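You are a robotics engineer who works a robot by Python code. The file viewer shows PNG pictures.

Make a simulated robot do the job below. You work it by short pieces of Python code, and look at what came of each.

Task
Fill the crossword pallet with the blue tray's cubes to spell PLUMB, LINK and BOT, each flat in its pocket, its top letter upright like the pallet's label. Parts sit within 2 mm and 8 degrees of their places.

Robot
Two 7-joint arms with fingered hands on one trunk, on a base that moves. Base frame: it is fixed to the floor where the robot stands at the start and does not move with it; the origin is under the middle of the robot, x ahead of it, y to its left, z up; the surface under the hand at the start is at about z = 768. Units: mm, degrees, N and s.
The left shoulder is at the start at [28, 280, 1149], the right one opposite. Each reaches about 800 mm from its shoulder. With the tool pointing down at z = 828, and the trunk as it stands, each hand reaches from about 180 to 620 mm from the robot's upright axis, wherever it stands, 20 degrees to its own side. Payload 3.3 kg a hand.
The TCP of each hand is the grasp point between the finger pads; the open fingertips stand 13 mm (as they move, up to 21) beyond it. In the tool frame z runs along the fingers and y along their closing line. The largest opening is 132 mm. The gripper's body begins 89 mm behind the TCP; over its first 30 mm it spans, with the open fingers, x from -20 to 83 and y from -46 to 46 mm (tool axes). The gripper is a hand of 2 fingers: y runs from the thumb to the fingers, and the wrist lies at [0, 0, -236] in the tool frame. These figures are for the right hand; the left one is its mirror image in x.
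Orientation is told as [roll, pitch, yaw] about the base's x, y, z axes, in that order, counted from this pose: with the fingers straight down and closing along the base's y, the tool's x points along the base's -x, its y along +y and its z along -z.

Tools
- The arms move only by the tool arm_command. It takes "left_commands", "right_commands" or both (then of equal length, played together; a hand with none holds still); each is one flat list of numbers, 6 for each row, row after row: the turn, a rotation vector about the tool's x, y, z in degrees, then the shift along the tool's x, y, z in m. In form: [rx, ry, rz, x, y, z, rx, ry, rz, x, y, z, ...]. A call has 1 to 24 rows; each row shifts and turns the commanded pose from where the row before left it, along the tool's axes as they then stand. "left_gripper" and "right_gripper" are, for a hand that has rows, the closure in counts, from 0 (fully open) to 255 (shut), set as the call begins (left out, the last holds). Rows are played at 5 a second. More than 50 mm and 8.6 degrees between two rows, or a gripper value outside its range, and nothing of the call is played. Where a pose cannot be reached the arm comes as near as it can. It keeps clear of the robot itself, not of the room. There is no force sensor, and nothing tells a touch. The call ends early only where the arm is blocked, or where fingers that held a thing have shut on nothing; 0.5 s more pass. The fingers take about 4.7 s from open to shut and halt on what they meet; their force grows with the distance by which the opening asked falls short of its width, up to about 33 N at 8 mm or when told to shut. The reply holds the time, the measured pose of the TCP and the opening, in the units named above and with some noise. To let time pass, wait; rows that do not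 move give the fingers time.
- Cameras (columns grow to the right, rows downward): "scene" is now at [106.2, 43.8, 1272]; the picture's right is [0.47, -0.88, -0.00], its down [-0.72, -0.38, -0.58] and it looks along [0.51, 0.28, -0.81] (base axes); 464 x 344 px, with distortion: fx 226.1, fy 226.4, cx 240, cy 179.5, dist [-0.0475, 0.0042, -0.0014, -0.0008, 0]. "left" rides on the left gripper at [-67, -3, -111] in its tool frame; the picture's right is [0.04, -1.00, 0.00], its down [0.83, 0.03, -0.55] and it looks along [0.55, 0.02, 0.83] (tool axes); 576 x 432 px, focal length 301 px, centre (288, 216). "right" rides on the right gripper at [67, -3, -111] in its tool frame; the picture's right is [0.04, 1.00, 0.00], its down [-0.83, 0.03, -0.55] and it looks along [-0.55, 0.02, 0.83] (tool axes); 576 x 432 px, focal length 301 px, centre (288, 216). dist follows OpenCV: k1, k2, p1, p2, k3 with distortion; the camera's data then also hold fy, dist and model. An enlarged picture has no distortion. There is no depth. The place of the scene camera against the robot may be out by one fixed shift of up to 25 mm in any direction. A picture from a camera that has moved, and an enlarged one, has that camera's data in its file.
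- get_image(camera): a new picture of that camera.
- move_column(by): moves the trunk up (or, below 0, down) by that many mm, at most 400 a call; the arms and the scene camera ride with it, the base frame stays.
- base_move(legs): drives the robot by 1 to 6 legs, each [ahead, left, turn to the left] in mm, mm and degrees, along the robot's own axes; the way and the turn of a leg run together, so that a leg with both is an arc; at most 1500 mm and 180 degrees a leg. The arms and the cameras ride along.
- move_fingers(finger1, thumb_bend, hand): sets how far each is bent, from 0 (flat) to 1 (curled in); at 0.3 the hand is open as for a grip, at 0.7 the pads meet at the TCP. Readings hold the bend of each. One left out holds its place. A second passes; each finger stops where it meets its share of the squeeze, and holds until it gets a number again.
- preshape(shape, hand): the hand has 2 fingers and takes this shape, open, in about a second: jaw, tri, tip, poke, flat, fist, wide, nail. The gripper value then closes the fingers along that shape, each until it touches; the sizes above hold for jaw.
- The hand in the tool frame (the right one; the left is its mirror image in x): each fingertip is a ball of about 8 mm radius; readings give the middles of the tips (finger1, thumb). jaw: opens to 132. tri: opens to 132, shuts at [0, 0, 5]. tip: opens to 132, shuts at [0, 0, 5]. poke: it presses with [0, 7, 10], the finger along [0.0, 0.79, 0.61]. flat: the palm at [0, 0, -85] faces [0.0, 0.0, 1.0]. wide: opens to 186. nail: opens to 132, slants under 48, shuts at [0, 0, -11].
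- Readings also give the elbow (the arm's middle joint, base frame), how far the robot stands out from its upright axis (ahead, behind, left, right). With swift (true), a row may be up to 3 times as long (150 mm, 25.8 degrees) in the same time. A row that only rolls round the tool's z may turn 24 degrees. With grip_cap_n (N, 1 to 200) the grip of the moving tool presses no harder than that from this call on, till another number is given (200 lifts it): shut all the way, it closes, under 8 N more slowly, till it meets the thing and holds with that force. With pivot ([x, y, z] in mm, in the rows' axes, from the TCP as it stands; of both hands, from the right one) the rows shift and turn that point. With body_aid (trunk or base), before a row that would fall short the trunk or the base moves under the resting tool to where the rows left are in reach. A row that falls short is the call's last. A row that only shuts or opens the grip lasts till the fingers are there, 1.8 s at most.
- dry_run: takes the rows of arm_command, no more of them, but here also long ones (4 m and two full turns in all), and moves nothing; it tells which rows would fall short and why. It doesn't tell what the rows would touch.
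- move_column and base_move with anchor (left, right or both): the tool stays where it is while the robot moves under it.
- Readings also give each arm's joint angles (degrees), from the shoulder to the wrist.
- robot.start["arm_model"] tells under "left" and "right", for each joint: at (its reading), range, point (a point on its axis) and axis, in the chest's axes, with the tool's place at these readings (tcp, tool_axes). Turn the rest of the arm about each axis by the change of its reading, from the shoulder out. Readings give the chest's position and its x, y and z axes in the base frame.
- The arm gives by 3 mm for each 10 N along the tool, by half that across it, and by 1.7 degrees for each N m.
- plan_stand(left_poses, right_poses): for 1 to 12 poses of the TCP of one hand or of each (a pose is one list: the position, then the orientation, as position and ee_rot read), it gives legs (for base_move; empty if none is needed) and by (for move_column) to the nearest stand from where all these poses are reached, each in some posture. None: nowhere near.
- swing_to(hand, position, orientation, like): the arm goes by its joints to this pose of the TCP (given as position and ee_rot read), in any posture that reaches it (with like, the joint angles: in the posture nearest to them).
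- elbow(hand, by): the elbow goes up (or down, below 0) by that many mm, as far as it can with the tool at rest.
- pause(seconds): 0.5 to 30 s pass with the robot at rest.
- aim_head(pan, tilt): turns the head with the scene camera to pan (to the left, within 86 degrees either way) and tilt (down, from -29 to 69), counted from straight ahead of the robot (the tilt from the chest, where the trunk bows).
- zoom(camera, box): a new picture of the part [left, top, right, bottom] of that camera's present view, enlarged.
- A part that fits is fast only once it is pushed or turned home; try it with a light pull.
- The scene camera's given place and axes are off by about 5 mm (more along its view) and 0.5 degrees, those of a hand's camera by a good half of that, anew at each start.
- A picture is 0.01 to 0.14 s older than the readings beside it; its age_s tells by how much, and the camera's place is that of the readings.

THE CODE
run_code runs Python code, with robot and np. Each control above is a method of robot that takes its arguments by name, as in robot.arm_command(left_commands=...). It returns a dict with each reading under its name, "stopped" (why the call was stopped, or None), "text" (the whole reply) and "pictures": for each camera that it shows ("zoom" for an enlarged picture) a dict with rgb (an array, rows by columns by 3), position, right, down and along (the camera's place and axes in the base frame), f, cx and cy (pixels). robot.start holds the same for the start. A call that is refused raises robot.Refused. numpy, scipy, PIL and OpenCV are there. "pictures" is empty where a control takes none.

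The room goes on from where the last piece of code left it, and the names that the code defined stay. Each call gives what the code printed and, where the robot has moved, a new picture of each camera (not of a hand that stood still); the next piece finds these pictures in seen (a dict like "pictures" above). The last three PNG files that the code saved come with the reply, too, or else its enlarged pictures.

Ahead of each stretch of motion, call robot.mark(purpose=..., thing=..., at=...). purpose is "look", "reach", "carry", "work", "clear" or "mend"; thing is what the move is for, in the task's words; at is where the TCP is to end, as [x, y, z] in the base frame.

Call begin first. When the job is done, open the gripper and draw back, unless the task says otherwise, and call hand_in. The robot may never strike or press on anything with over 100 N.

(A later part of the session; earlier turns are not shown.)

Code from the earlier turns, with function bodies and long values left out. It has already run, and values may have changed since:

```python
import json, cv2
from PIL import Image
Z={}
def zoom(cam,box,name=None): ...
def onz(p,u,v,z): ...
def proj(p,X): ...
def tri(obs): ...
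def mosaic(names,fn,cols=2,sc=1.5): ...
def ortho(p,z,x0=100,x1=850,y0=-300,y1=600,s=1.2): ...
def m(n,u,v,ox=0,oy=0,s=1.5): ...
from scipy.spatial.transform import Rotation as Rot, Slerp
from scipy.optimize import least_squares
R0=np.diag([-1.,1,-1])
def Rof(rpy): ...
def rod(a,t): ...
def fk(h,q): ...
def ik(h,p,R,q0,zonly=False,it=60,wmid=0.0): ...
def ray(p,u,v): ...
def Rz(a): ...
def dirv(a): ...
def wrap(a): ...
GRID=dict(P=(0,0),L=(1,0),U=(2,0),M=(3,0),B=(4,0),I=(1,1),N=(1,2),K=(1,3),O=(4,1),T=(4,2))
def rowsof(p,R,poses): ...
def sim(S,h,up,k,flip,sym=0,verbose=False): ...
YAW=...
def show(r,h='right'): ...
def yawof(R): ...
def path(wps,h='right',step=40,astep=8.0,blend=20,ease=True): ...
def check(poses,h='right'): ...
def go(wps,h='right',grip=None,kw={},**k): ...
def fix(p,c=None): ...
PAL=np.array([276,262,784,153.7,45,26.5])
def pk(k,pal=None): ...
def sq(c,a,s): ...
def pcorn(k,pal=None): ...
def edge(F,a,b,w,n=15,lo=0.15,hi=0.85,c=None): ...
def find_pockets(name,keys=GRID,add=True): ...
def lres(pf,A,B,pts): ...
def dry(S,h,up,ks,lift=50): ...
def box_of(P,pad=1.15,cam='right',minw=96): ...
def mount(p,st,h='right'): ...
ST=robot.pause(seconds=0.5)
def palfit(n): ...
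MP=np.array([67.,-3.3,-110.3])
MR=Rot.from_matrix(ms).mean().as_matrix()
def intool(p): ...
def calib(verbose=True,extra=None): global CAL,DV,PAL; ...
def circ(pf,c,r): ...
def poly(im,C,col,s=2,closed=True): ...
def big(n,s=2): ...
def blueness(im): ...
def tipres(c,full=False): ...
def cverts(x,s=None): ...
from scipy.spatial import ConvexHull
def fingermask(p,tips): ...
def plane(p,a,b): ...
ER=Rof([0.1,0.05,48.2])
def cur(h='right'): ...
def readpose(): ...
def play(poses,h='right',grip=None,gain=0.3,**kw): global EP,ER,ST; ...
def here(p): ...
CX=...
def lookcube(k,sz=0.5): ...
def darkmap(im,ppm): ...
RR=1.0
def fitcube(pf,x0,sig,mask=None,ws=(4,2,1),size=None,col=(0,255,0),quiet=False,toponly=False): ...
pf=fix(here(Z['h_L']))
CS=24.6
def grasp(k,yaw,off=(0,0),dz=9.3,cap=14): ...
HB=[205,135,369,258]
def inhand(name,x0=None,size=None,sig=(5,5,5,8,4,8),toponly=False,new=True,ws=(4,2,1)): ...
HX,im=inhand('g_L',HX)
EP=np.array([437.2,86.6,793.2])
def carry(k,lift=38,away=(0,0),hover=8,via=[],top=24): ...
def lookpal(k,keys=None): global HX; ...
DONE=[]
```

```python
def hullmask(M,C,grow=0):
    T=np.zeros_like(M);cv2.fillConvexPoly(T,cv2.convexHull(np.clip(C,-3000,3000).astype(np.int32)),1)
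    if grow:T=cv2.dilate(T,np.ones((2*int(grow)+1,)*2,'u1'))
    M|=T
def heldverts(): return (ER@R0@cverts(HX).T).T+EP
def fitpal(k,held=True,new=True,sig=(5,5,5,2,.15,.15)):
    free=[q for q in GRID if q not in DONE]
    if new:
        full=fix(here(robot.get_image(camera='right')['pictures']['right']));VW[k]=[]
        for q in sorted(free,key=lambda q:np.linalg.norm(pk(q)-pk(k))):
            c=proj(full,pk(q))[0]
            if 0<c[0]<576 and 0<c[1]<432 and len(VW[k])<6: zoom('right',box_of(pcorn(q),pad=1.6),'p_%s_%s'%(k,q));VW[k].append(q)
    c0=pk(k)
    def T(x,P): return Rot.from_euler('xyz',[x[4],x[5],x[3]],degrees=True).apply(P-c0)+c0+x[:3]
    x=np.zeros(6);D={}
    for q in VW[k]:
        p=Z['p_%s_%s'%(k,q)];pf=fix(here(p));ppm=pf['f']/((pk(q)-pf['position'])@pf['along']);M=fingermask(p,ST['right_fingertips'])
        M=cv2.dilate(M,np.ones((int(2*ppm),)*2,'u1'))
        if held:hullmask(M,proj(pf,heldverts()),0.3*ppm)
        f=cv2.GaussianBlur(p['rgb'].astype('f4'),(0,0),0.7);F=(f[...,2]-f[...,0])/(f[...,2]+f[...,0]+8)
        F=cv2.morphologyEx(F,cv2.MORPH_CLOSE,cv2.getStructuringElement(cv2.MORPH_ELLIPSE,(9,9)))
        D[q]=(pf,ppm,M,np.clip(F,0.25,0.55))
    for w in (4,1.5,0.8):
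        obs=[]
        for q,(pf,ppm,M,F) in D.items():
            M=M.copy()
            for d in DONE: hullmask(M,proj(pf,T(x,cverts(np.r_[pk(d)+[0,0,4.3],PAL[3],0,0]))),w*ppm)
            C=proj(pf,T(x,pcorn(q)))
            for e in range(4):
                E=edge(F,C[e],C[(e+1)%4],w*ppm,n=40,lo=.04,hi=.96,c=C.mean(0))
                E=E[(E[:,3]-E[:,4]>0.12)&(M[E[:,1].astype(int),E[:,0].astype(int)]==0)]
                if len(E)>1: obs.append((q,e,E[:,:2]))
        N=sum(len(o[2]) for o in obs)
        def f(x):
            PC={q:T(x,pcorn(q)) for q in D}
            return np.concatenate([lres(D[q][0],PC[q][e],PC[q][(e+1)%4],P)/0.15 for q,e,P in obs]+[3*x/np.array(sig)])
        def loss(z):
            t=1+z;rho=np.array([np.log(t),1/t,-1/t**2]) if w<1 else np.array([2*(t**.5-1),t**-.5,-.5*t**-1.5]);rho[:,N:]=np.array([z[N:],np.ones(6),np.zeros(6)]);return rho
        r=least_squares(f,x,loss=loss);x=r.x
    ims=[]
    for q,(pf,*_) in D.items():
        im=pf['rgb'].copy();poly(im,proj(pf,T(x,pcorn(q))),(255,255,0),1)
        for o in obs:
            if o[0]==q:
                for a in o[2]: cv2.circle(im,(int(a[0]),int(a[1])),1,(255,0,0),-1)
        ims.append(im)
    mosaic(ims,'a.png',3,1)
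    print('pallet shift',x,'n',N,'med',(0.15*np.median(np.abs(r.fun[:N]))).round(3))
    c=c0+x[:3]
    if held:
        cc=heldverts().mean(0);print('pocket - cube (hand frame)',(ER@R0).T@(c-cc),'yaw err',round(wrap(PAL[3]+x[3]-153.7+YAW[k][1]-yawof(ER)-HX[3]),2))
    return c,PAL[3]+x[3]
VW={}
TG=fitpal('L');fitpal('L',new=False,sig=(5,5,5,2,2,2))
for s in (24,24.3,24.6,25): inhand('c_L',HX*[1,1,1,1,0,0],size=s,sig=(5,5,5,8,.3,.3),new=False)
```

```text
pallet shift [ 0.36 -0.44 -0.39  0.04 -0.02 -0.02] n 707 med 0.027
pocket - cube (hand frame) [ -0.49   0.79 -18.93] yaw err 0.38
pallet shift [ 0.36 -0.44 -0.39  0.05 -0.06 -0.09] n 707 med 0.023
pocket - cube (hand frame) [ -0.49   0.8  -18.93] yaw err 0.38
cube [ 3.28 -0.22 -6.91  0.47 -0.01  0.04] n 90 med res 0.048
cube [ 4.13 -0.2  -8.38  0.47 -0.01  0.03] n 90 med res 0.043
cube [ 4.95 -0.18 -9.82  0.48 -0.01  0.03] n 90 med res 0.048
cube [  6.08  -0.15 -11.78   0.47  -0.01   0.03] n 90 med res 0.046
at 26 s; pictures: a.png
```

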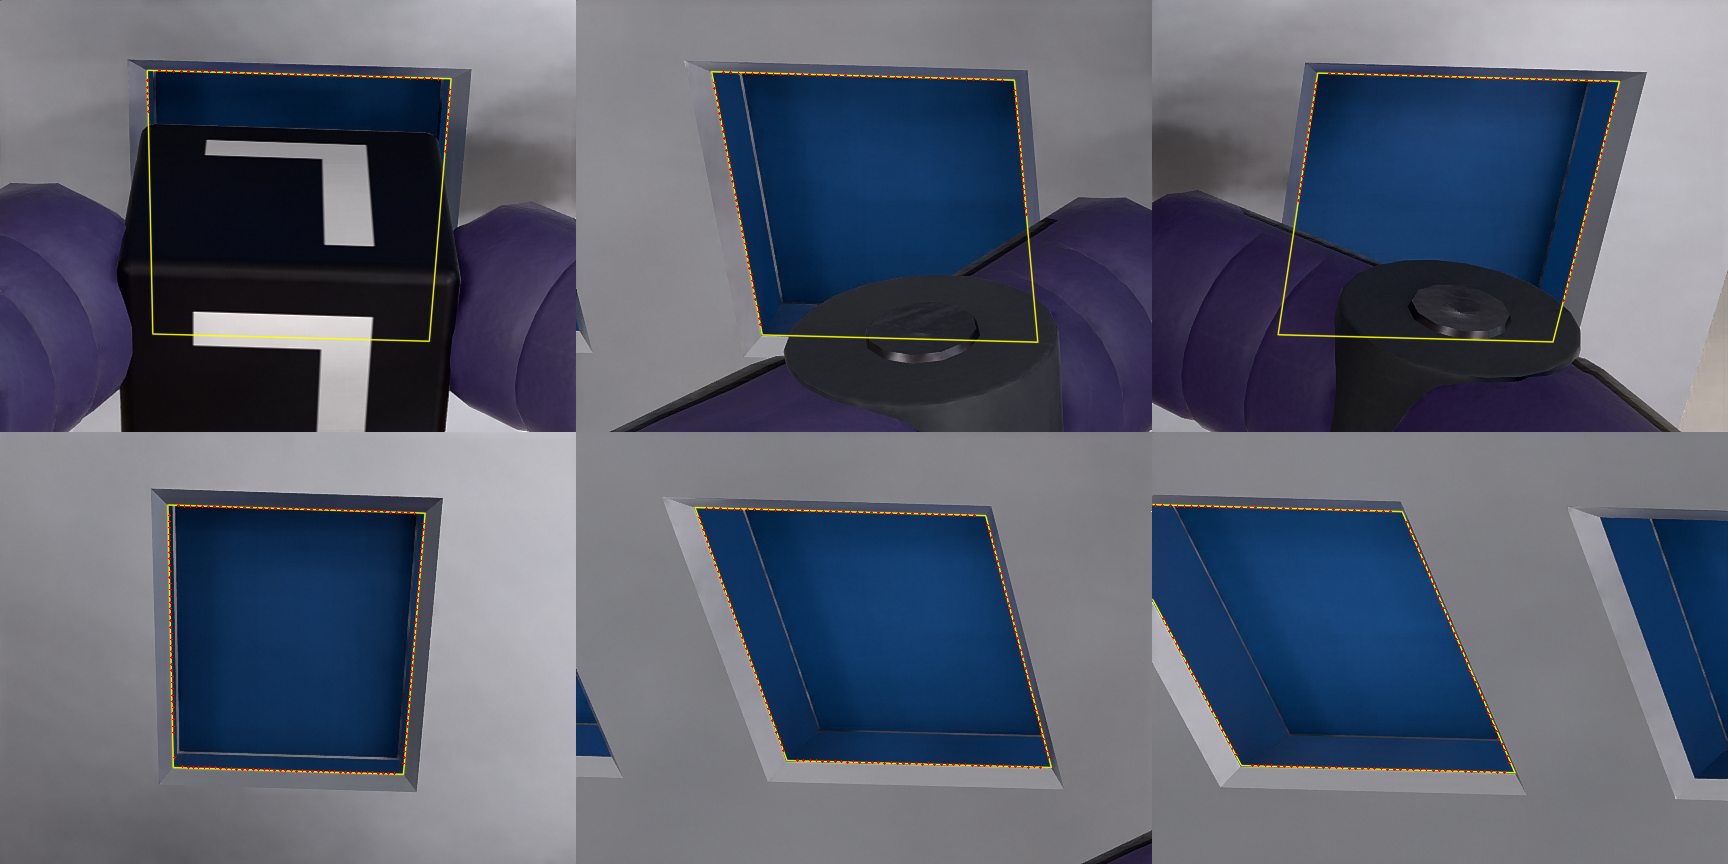

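```python
CS=24.85
HX,_=inhand('c_L',HX*[1,1,1,1,0,0],sig=(5,5,5,8,.3,.3),new=False)
def insert(k,TG,extra=0.0):
    c,a=TG;y1=YAW[k][1]+a-153.7-HX[3];t=c+[0,0,CS/2-8-extra]-Rz(y1)@HX[:3]
    z0=EP[2];h=z0-t[2];R=Rz(y1)@R0
    zs=[z0-0.12*h,z0-0.3*h,z0-0.52*h,z0-0.74*h,z0-0.9*h,t[2]]
    play([(np.r_[t[:2],z],R) for z in zs],gain=0)
insert('L',TG)
fitpal('L');x,im=inhand('i_L',HX,sig=(5,5,5,8,.3,.3));Image.fromarray(im).save('b.png')
```

```text
cube [  5.66  -0.16 -11.05   0.47  -0.01   0.03] n 90 med res 0.046
t 28.0 aim [302.37 299.05 799.92] 152.5 off [ 1.01  1.39 -0.65] [-0.2   0.21  0.09] w 20.8 [[0.0, 18.4, 5.5], [-0.7, -18.5, 4.2]] 
   q [89.4, 22.6, -116.2, 99.6, -63.7, -5.8, -9.7] elbow [435.9, 183.2, 1199.4] chest z 1219.4
pallet shift [ 0.05 -0.57 -0.66 -0.08  0.25 -0.16] n 582 med 0.03
pocket - cube (hand frame) [ 0.21  0.26 -4.7 ] yaw err -0.13
cube [  7.5   -0.04 -13.35   0.33  -0.01  -0.03] n 80 med res 0.097
at 28 s; pictures: scene, right, a.png, b.png
```

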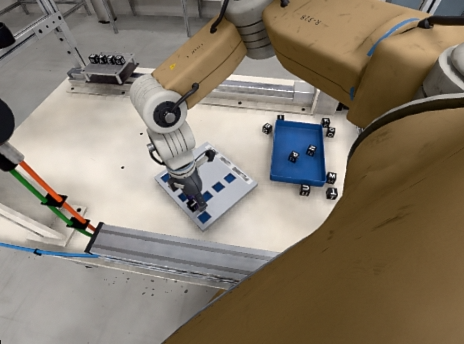

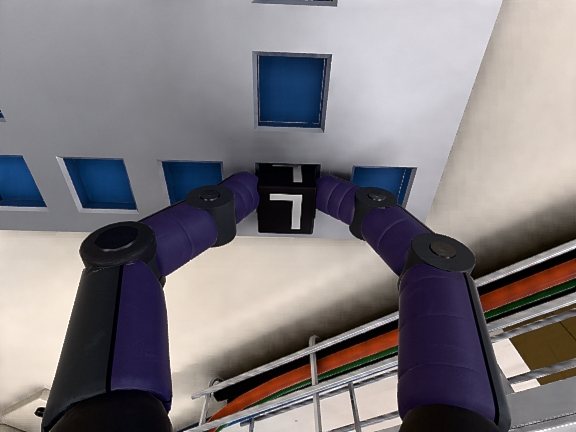

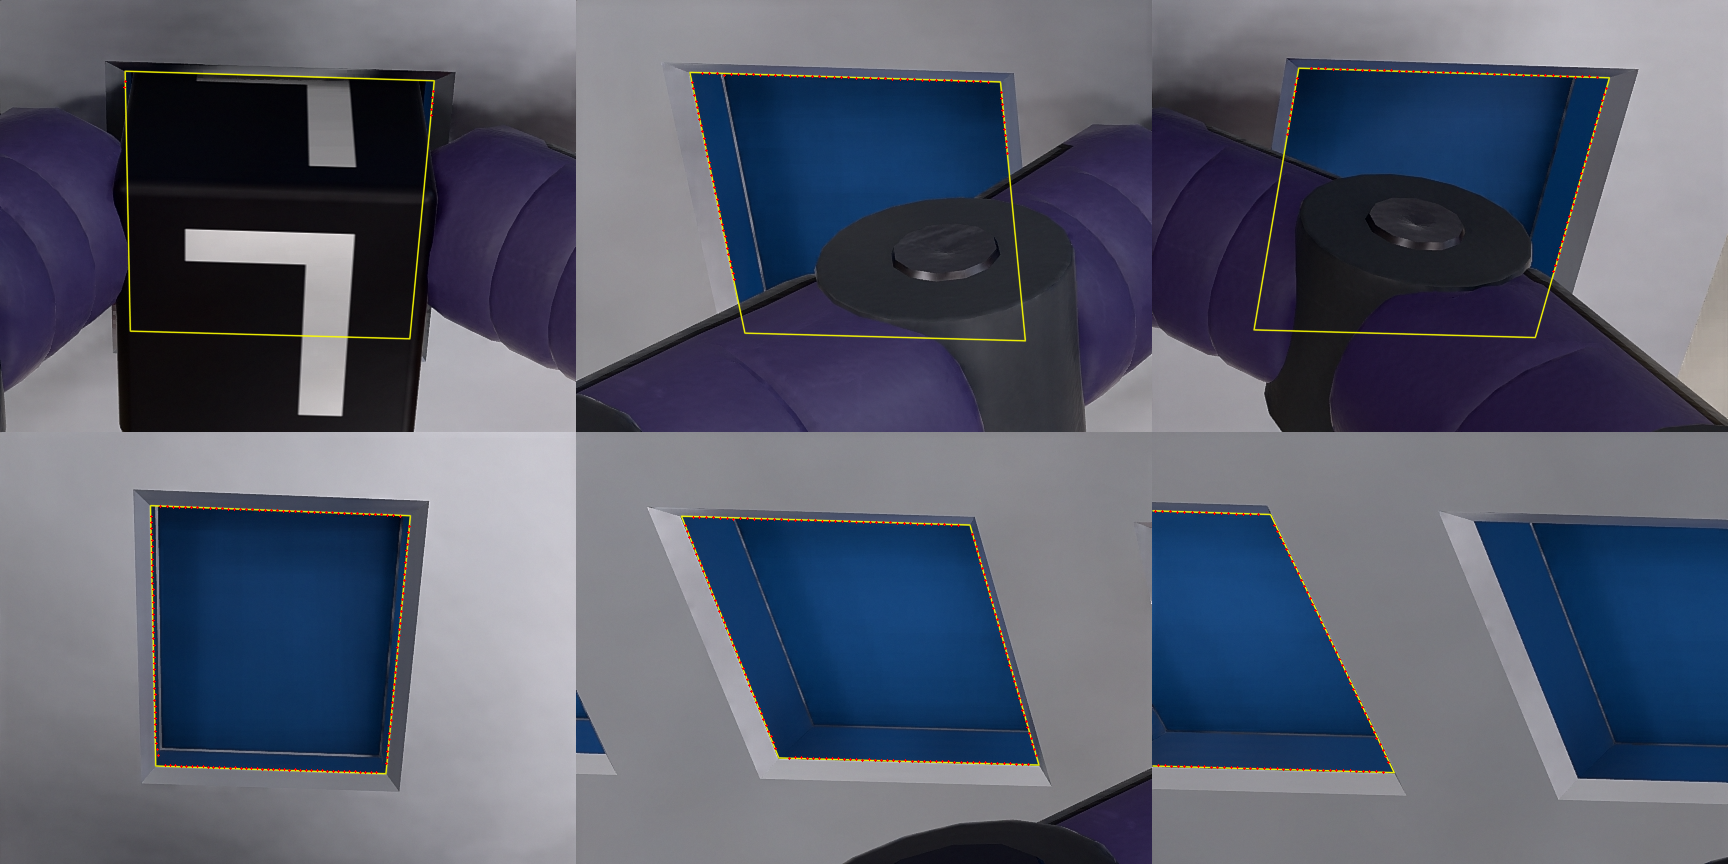

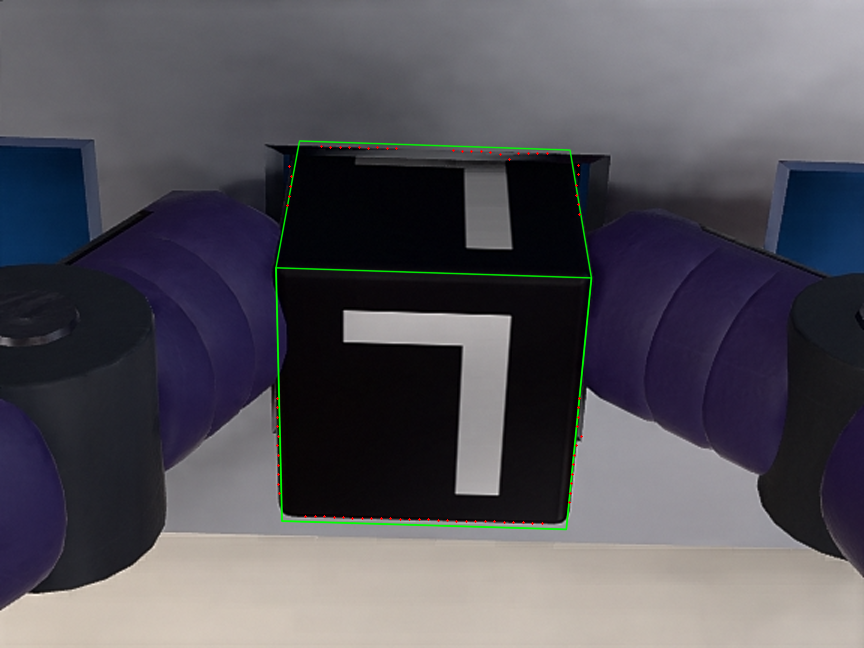

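```python
SH=np.array([249,-35.])
def vias(a,ya,b,yb,rmin=None,n=6):
    a=np.array(a,float);b=np.array(b,float);ra=np.linalg.norm(a[:2]-SH);rb=np.linalg.norm(b[:2]-SH)
    ts=np.linspace(0,1,n+1)[1:-1];P=a+(b-a)*ts[:,None];r=np.linalg.norm(P[:,:2]-SH,axis=1)
    if r.min()>235: return []
    rn=0.5*r+0.5*(ra+(rb-ra)*ts);P[:,:2]=SH+(P[:,:2]-SH)*(rn/r)[:,None]
    return [(p,ya+(yb-ya)*t) for p,t in zip(P,ts)]
def release(k,grip=186):
    robot.mark(purpose='clear',thing='cube '+k,at=[float(v) for v in EP+[0,0,35]])
    play([cur()],grip=grip,gain=0);DONE.append(k)
    assert ST['right_grip_width']>30
def reach(prev,k,off=(0,0),zt=838):
    p,R=cur();y0=YAW[prev][1]+wrap(yawof(R)-YAW[prev][1]);y1=YAW[k][0]
    t=np.array([CX[k][0]+off[0],CX[k][1]+off[1],823.]);a=np.r_[p[:2],zt];b=np.r_[t[:2],zt]
    robot.mark(purpose='reach',thing='cube '+k,at=[float(t[0]),float(t[1]),float(CX[k][2]+10)])
    go([(a,y0)]+vias(a,y0,b,y1)+[(b,y1),(t,y1)],blend=14,kw=dict(gain=0.8))
def lookcube(k):
    p=zoom('right',box_of(cverts(CX[k]),pad=1.9),'h_'+k);mk=fingermask(p,ST['right_fingertips'])
    x,im=fitcube(fix(here(p)),CX[k],[10,10,3,10,.2,.2],mk)
    CX[k]=x;Image.fromarray(im).save('a.png');print('EP',EP);return x
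release('L');reach('L','T');lookcube('T')
```

```text
t 28.9 aim [302.37 299.05 799.92] 152.5 off [ 0.85  1.38 -0.5 ] [-0.2   0.22  0.11] w 35.3 [[0.5, 26.0, 5.1], [-0.3, -26.5, 4.2]] 
   q [89.4, 22.6, -116.2, 99.6, -63.7, -5.8, -9.7] elbow [435.9, 183.2, 1199.4] chest z 1219.4
13 rows
t 32.0 aim [457.8 -48.8 823. ] -167.0 off [2.2  0.57 0.38] [-0.16  0.18 -0.02] w 35.7 [[0.5, 26.0, 5.1], [0.2, -26.3, 5.1]] 
   q [86.8, 112.4, -117.0, 135.2, -66.0, -20.1, -108.0] elbow [469.3, -229.2, 1214.8] chest z 1220.2
cube [458.89 -49.29 780.7  192.78   0.01  -0.01] n 123 med res 0.022
EP [459.56 -48.35 823.3 ]
at 32 s; pictures: scene, right, a.png
```

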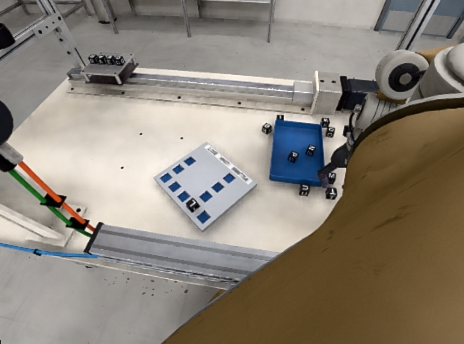

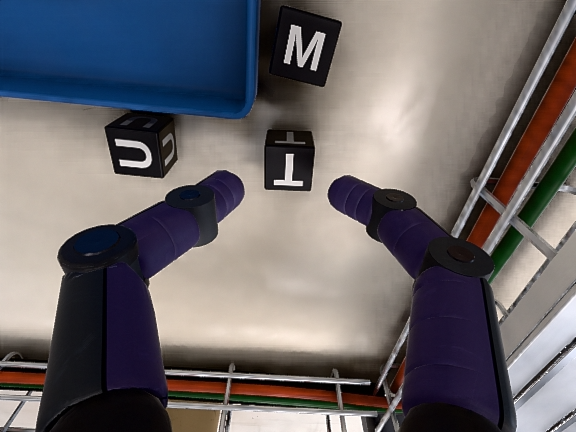

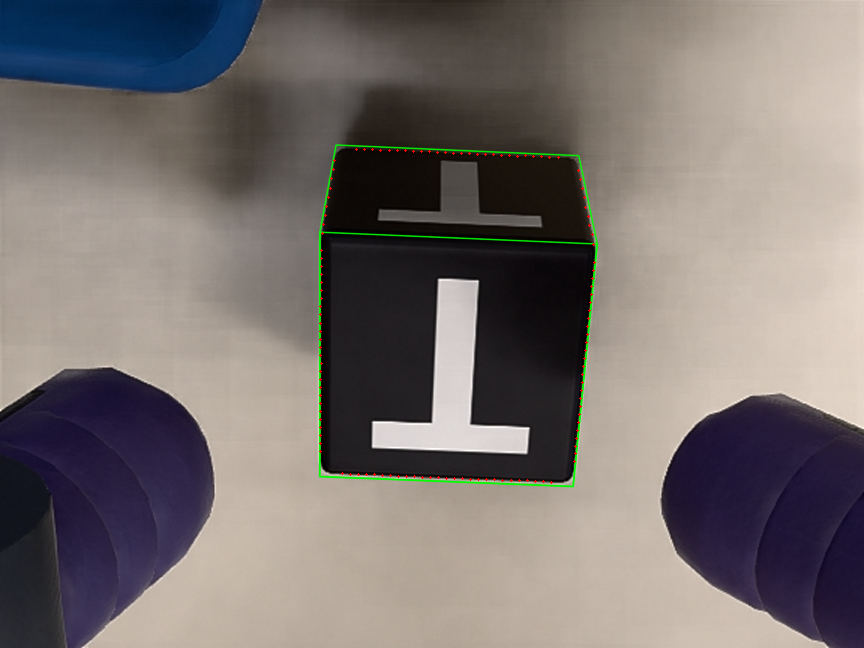

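```python
lookcube('M');lookcube('U')
def gyaw(k): return YAW[k][0]+(CX[k][3]-YAW[k][0]+45)%90-45
def take(k,off=(0,0),dz=10.3):
    global HX
    grasp(k,gyaw(k),off=off,dz=dz)
    assert 19<ST['right_grip_width']<25,'grip'
    x0=np.r_[Rz(-gyaw(k))@np.array([-off[0],-off[1],-dz]),0,0,0]
    HX,im=inhand('g_'+k,x0,sig=(3,3,1.5,8,.3,.3),ws=(3,1.5,1));Image.fromarray(im).save('c.png')
    assert np.abs(HX-x0).max()<3,'pose in hand'
def carry(k,lift=42,away=(0,0),hover=9,top=22):
    p,R=cur();y0=yawof(R);y0=YAW[k][0]+wrap(y0-YAW[k][0]);y1=YAW[k][1]+PAL[3]-153.7-HX[3]
    t=pk(k)+[0,0,hover+CS/2]-Rz(y1)@HX[:3];a=p+[away[0],away[1],lift];b=t+[0,0,top]
    robot.mark(purpose='carry',thing='cube '+k,at=[float(v) for v in t-[0,0,hover+8]])
    go([(a,y0)]+vias(a,y0,b,y1)+[(b,y1),(t,y1)],blend=14,kw=dict(gain=0.8))
def measure(k):
    global HX,TG
    HX,im=inhand('c_'+k,HX*[1,1,1,1,0,0],sig=(5,5,5,8,.3,.3),ws=(3,1.5,1));Image.fromarray(im).save('b.png')
    inhand('c_'+k,HX,new=False,ws=(1,))
    TG=fitpal(k)
take('T');carry('T');measure('T')
```

```text
cube [512.34 -41.   781.67   2.2    0.     0.  ] n 94 med res 0.03
EP [459.56 -48.35 823.3 ]
cube [447.22  25.63 781.24  99.01  -0.     0.01] n 107 med res 0.024
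EP [459.56 -48.35 823.3 ]
4 rows
t 33.0 aim [458.89 -49.29 791.  ] -167.2 off [-0.13 -0.36  0.87] [-0.25  0.23  0.25] w 35.7 [[0.5, 26.0, 5.1], [0.2, -26.3, 5.1]] 
   q [86.1, 108.6, -126.5, 130.4, -55.6, -23.9, -112.4] elbow [477.2, -216.3, 1210.3] chest z 1220.2
t 34.3 aim [458.85 -49.4  791.26] -167.1 off [-1.17 -0.21  0.38] [-0.07  0.13  0.1 ] w 20.6 [[0.2, 16.8, 5.1], [-0.2, -19.3, 4.2]] 
   q [86.1, 108.7, -126.7, 130.3, -55.3, -23.9, -112.6] elbow [475.4, -217.5, 1208.9] chest z 1220.2
cube [ -0.82  -0.85 -10.45  -0.03  -0.01   0.03] n 84 med res 0.031
14 rows
t 38.2 aim [434.05 379.27 816.7 ] 153.0 off [1.34 0.44 1.41] [0.04 0.01 0.23] w 19.9 [[0.2, 16.8, 5.1], [0.3, -17.3, 3.5]] 
   q [88.0, 21.4, -112.9, 57.7, -67.7, 9.9, -47.5] elbow [431.0, 185.8, 1193.9] chest z 1219.8
cube [ -0.83  -0.44 -10.55   0.03  -0.02   0.  ] n 82 med res 0.017
cube [ -0.81  -0.47 -10.58  -0.16  -0.4    0.08] n 82 med res 0.02
pallet shift [ 0.59  1.1  -0.03 -0.02  0.08 -0.04] n 606 med 0.046
pocket - cube (hand frame) [  0.76  -0.85 -22.49] yaw err -0.26
at 38 s; pictures: scene, right, c.png, b.png, a.png
```

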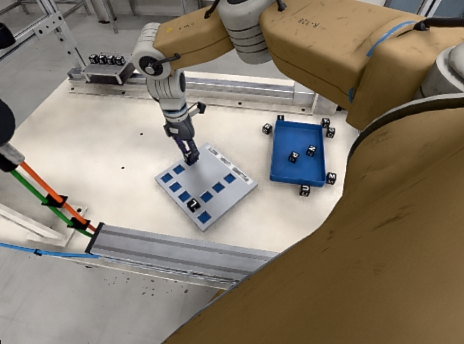

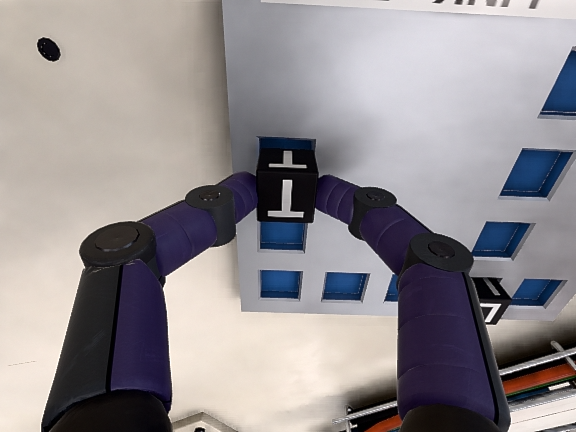

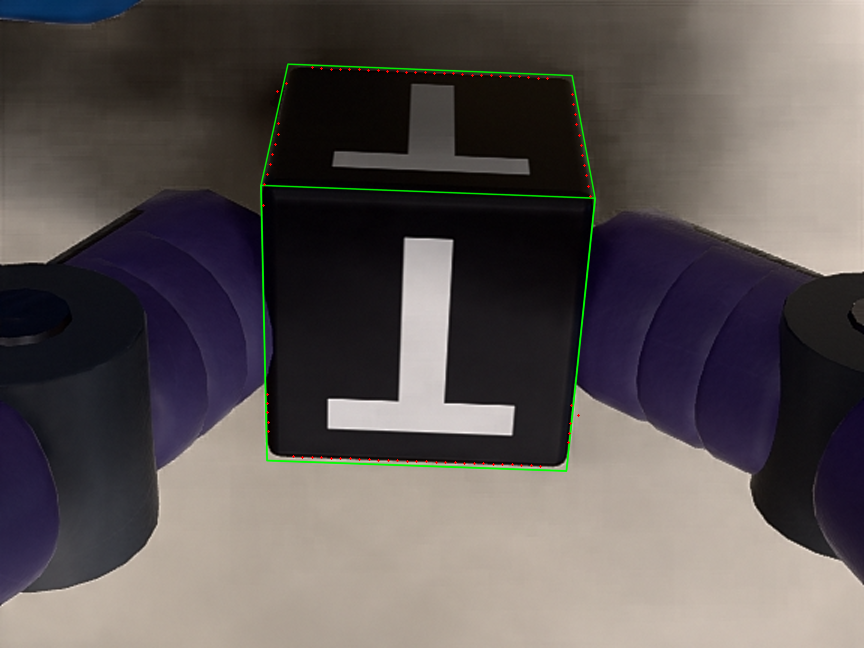

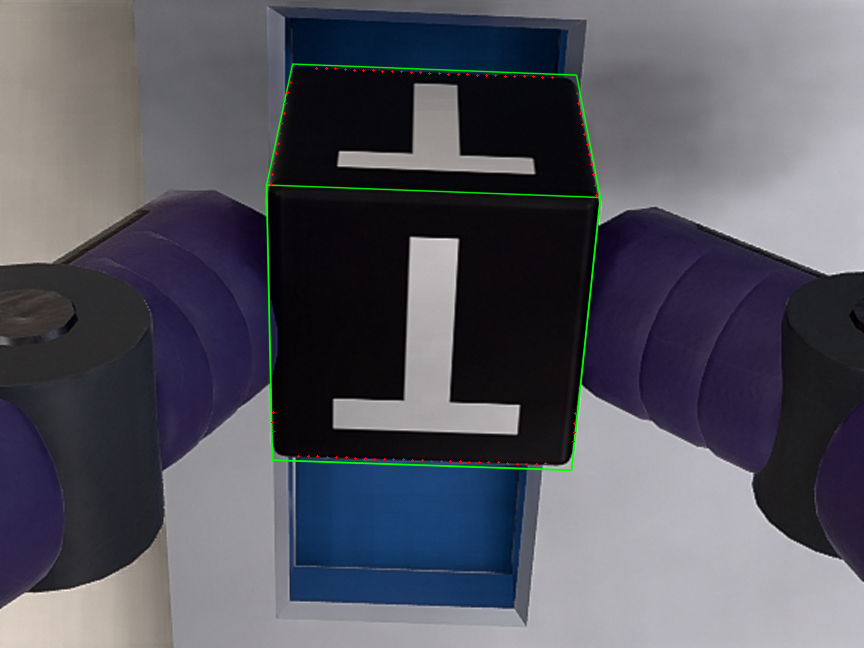

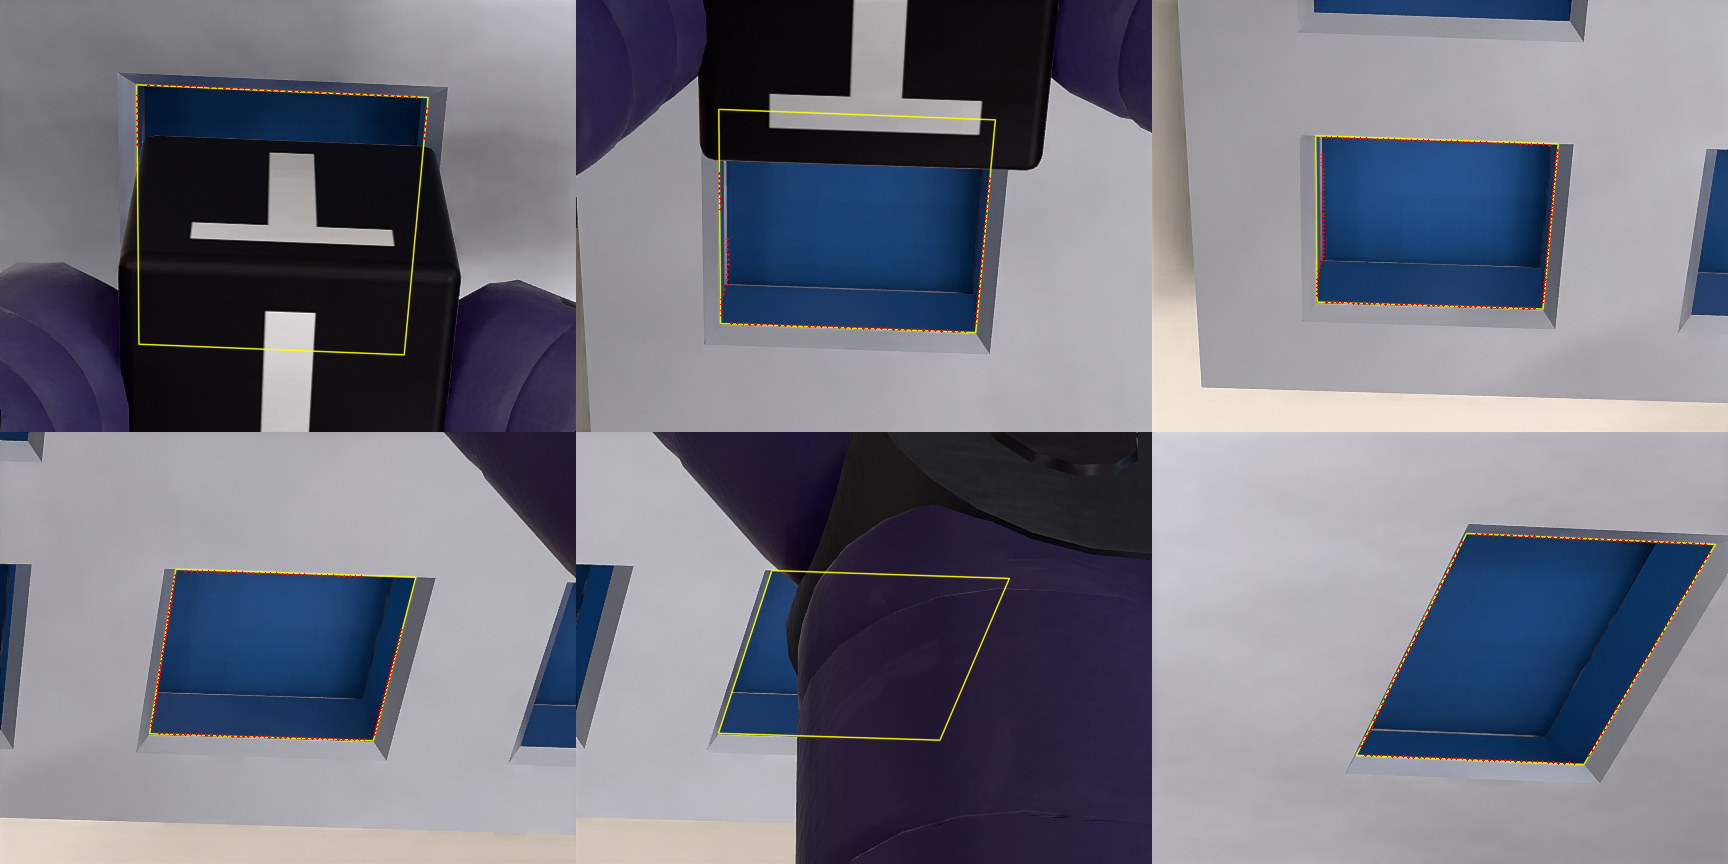

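```python
def topletter(n):
    p=Z[n];pf=fix(dict(p,position=R0@MP,right=R0@MR[:,0],down=R0@MR[:,1],along=R0@MR[:,2]));V=cverts(HX)[:4];V=V.mean(0)+(V-V.mean(0))*0.9
    M=np.zeros(p['rgb'].shape[:2],'u1');hullmask(M,proj(pf,V));g=p['rgb'].mean(2);th=(np.percentile(g[M>0],97)+np.percentile(g[M>0],20))/2
    v,u=np.nonzero((g>th)&(M>0));return np.array([u.mean(),v.mean()])/8.4
def put(k):
    insert(k,TG)
    c,a=fitpal(k);zoom('right',HB,'i_'+k);d=(ER@R0).T@(c-heldverts().mean(0));s=topletter('i_'+k)-topletter('c_'+k)
    print('letter shift in hand (mm)',s);mosaic(['c_'+k,'i_'+k],'b.png',2,1)
    assert np.abs(d[:2]).max()<1.2 and abs(d[2]+4.4)<1.6 and np.abs(s).max()<0.8,'check the seat'
put('T');release('T');reach('T','M');lookcube('M')
```

```text
t 39.9 aim [434.82 380.75 799.77] 152.9 off [-0.18 -0.63 -0.49] [-0.08 -0.02 -0.21] w 19.9 [[0.2, 16.8, 5.1], [0.3, -17.3, 3.5]] 
   q [85.5, 19.9, -113.7, 54.2, -65.8, 10.1, -48.2] elbow [427.3, 186.2, 1182.4] chest z 1219.8
pallet shift [ 1.08  1.26  0.02  0.3   0.02 -0.08] n 564 med 0.041
pocket - cube (hand frame) [-0.36 -0.36 -4.38] yaw err 0.31
letter shift in hand (mm) [-0.  0.]
t 40.8 aim [434.82 380.75 799.77] 152.9 off [-0.58 -0.73 -0.29] [-0.08 -0.02 -0.19] w 35.8 [[-0.2, 26.0, 6.7], [0.5, -27.2, 5.4]] 
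   q [85.5, 20.0, -113.6, 54.4, -65.8, 10.0, -48.1] elbow [427.3, 186.2, 1182.4] chest z 1219.8
14 rows
t 44.6 aim [512.34 -41.   823.  ] 92.0 off [-3.35 -0.02 -0.58] [ 0.21 -0.13 -0.22] w 35.5 [[-0.2, 26.0, 6.7], [0.5, -27.2, 5.4]] 
   q [85.1, 110.1, -112.2, 124.0, -64.9, -13.6, -14.4] elbow [474.2, -220.1, 1219.6] chest z 1220.0
cube [511.82 -40.48 780.07   2.46  -0.01  -0.  ] n 119 med res 0.034
EP [509.66 -41.01 822.53]
at 45 s; pictures: scene, right, b.png, a.png
```

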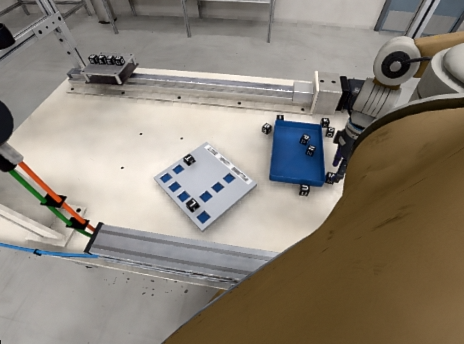

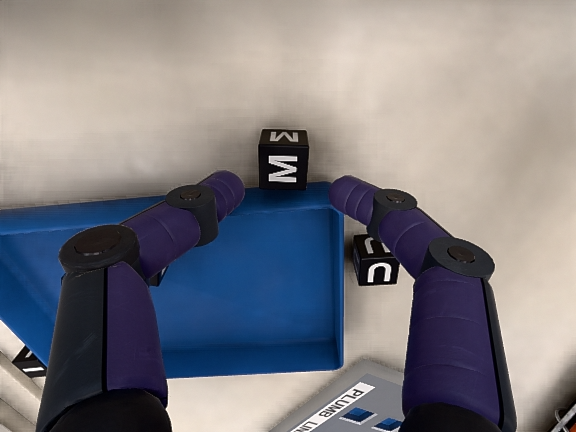

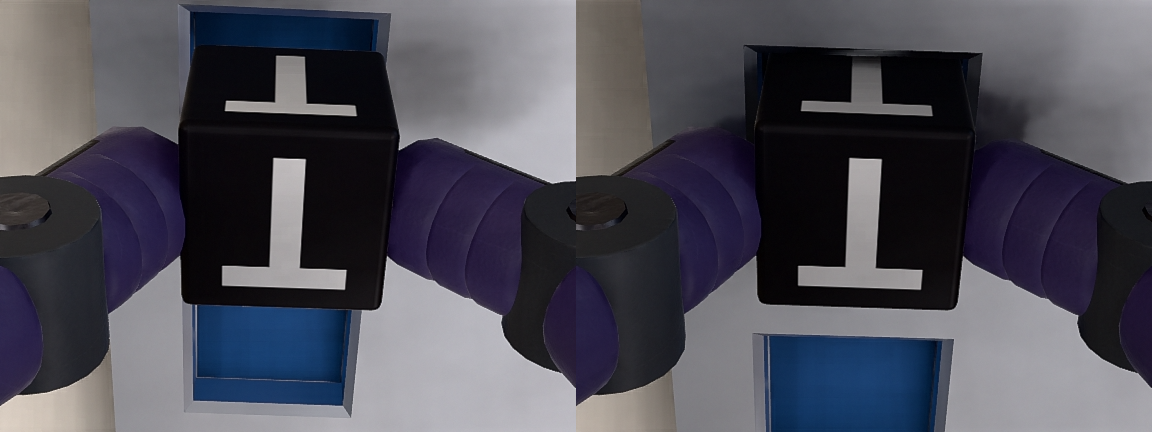

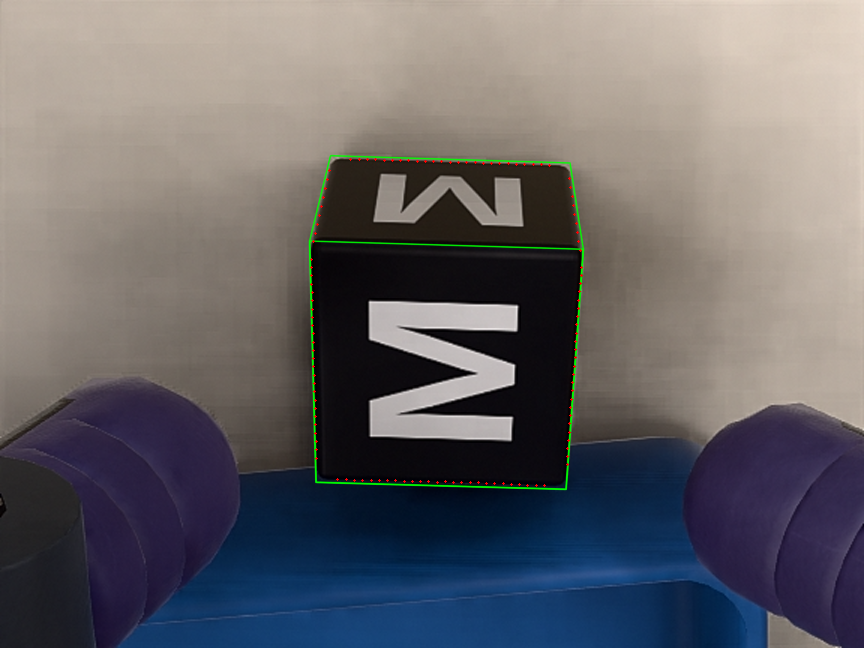

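```python
zoom('scene',[255,108,365,200],'s2_tray');zoom('scene',[150,135,270,235],'s2_pal');zoom('right',[0,180,360,400],'r3_tray')
mosaic(['s2_tray','s2_pal'],'a.png',2,2);mosaic(['r3_tray'],'b.png',1,1.5)
```

```text
at 45 s; pictures: a.png, b.png
```

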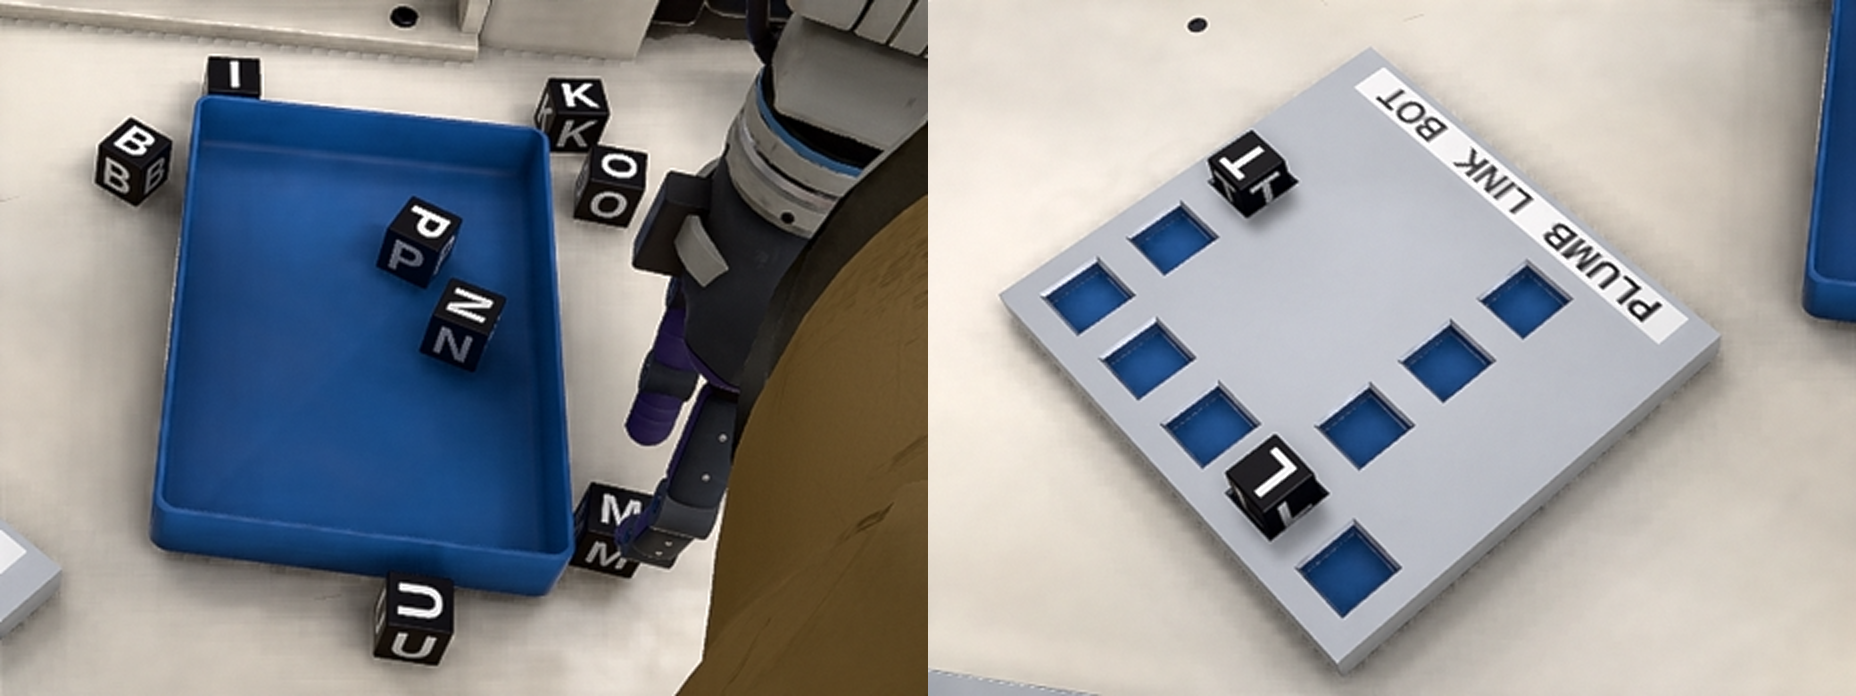

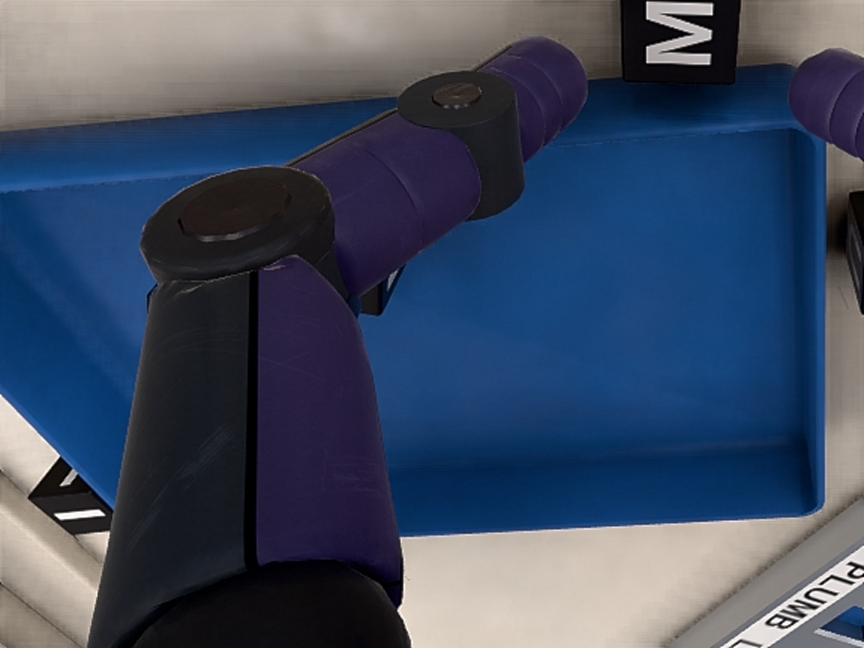

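```python
sN=np.array([onz(Z['s2_tray'],u/2,v/2,796.5) for u,v in [(506,287),(490,331),(436,321),(454,278)]]);sP=np.array([onz(Z['s2_tray'],u/2,v/2,796.5) for u,v in [(463,208),(443,246),(392,233),(412,196)]])
SOFF=CX['N'][:3]-sN.mean(0);u=sP[0]+sP[1]-sP[2]-sP[3]
CX['P']=np.r_[sP.mean(0)+SOFF,np.degrees(np.arctan2(u[1],u[0])),0,0];print(SOFF,CX['P'])
take('M',off=(0,-1));carry('M',away=(0,-2),lift=46,top=26);measure('M')
```

```text
[-11.79   0.3  -12.5 ] [640.34  58.05 784.   -90.9    0.     0.  ]
4 rows
t 45.8 aim [511.82 -41.48 790.37] 92.5 off [-1.27  0.32 -0.98] [-0.01  0.03 -0.19] w 35.5 [[-0.2, 26.0, 6.7], [0.5, -27.2, 5.4]] 
   q [83.2, 105.6, -120.3, 118.8, -54.9, -15.3, -17.6] elbow [491.1, -202.8, 1215.8] chest z 1220.0
t 47.2 aim [511.44 -41.38 790.08] 92.4 off [-0.93  0.09 -0.53] [ 0.    0.01 -0.13] w 21.7 [[0.4, 16.7, 5.9], [-0.6, -18.2, 4.5]] 
   q [83.2, 105.6, -120.2, 118.9, -54.9, -15.3, -17.7] elbow [491.1, -202.8, 1215.8] chest z 1220.0
cube [ 0.77 -0.53 -8.64  0.17 -0.01  0.05] n 81 med res 0.057
22 rows
t 52.1 aim [337.81 380.91 814.89] -117.2 off [ 0.28  0.26 -1.84] [ 0.07 -0.24  0.  ] w 21.6 [[0.4, 16.7, 5.9], [-0.6, -18.2, 4.5]] 
   q [90.5, 14.5, -116.6, 72.6, -64.1, 6.8, -116.1] elbow [405.2, 205.4, 1202.9] chest z 1218.9
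cube [ 0.6  -0.49 -8.28  0.27 -0.    0.01] n 84 med res 0.021
cube [ 0.68 -0.5  -8.41  0.26 -0.04  0.37] n 84 med res 0.016
pallet shift [ 0.22  0.79 -0.36 -0.03  0.04  0.01] n 615 med 0.043
pocket - cube (hand frame) [ -0.27  -0.38 -20.67] yaw err -0.13
at 52 s; pictures: scene, right, c.png, b.png, a.png
```

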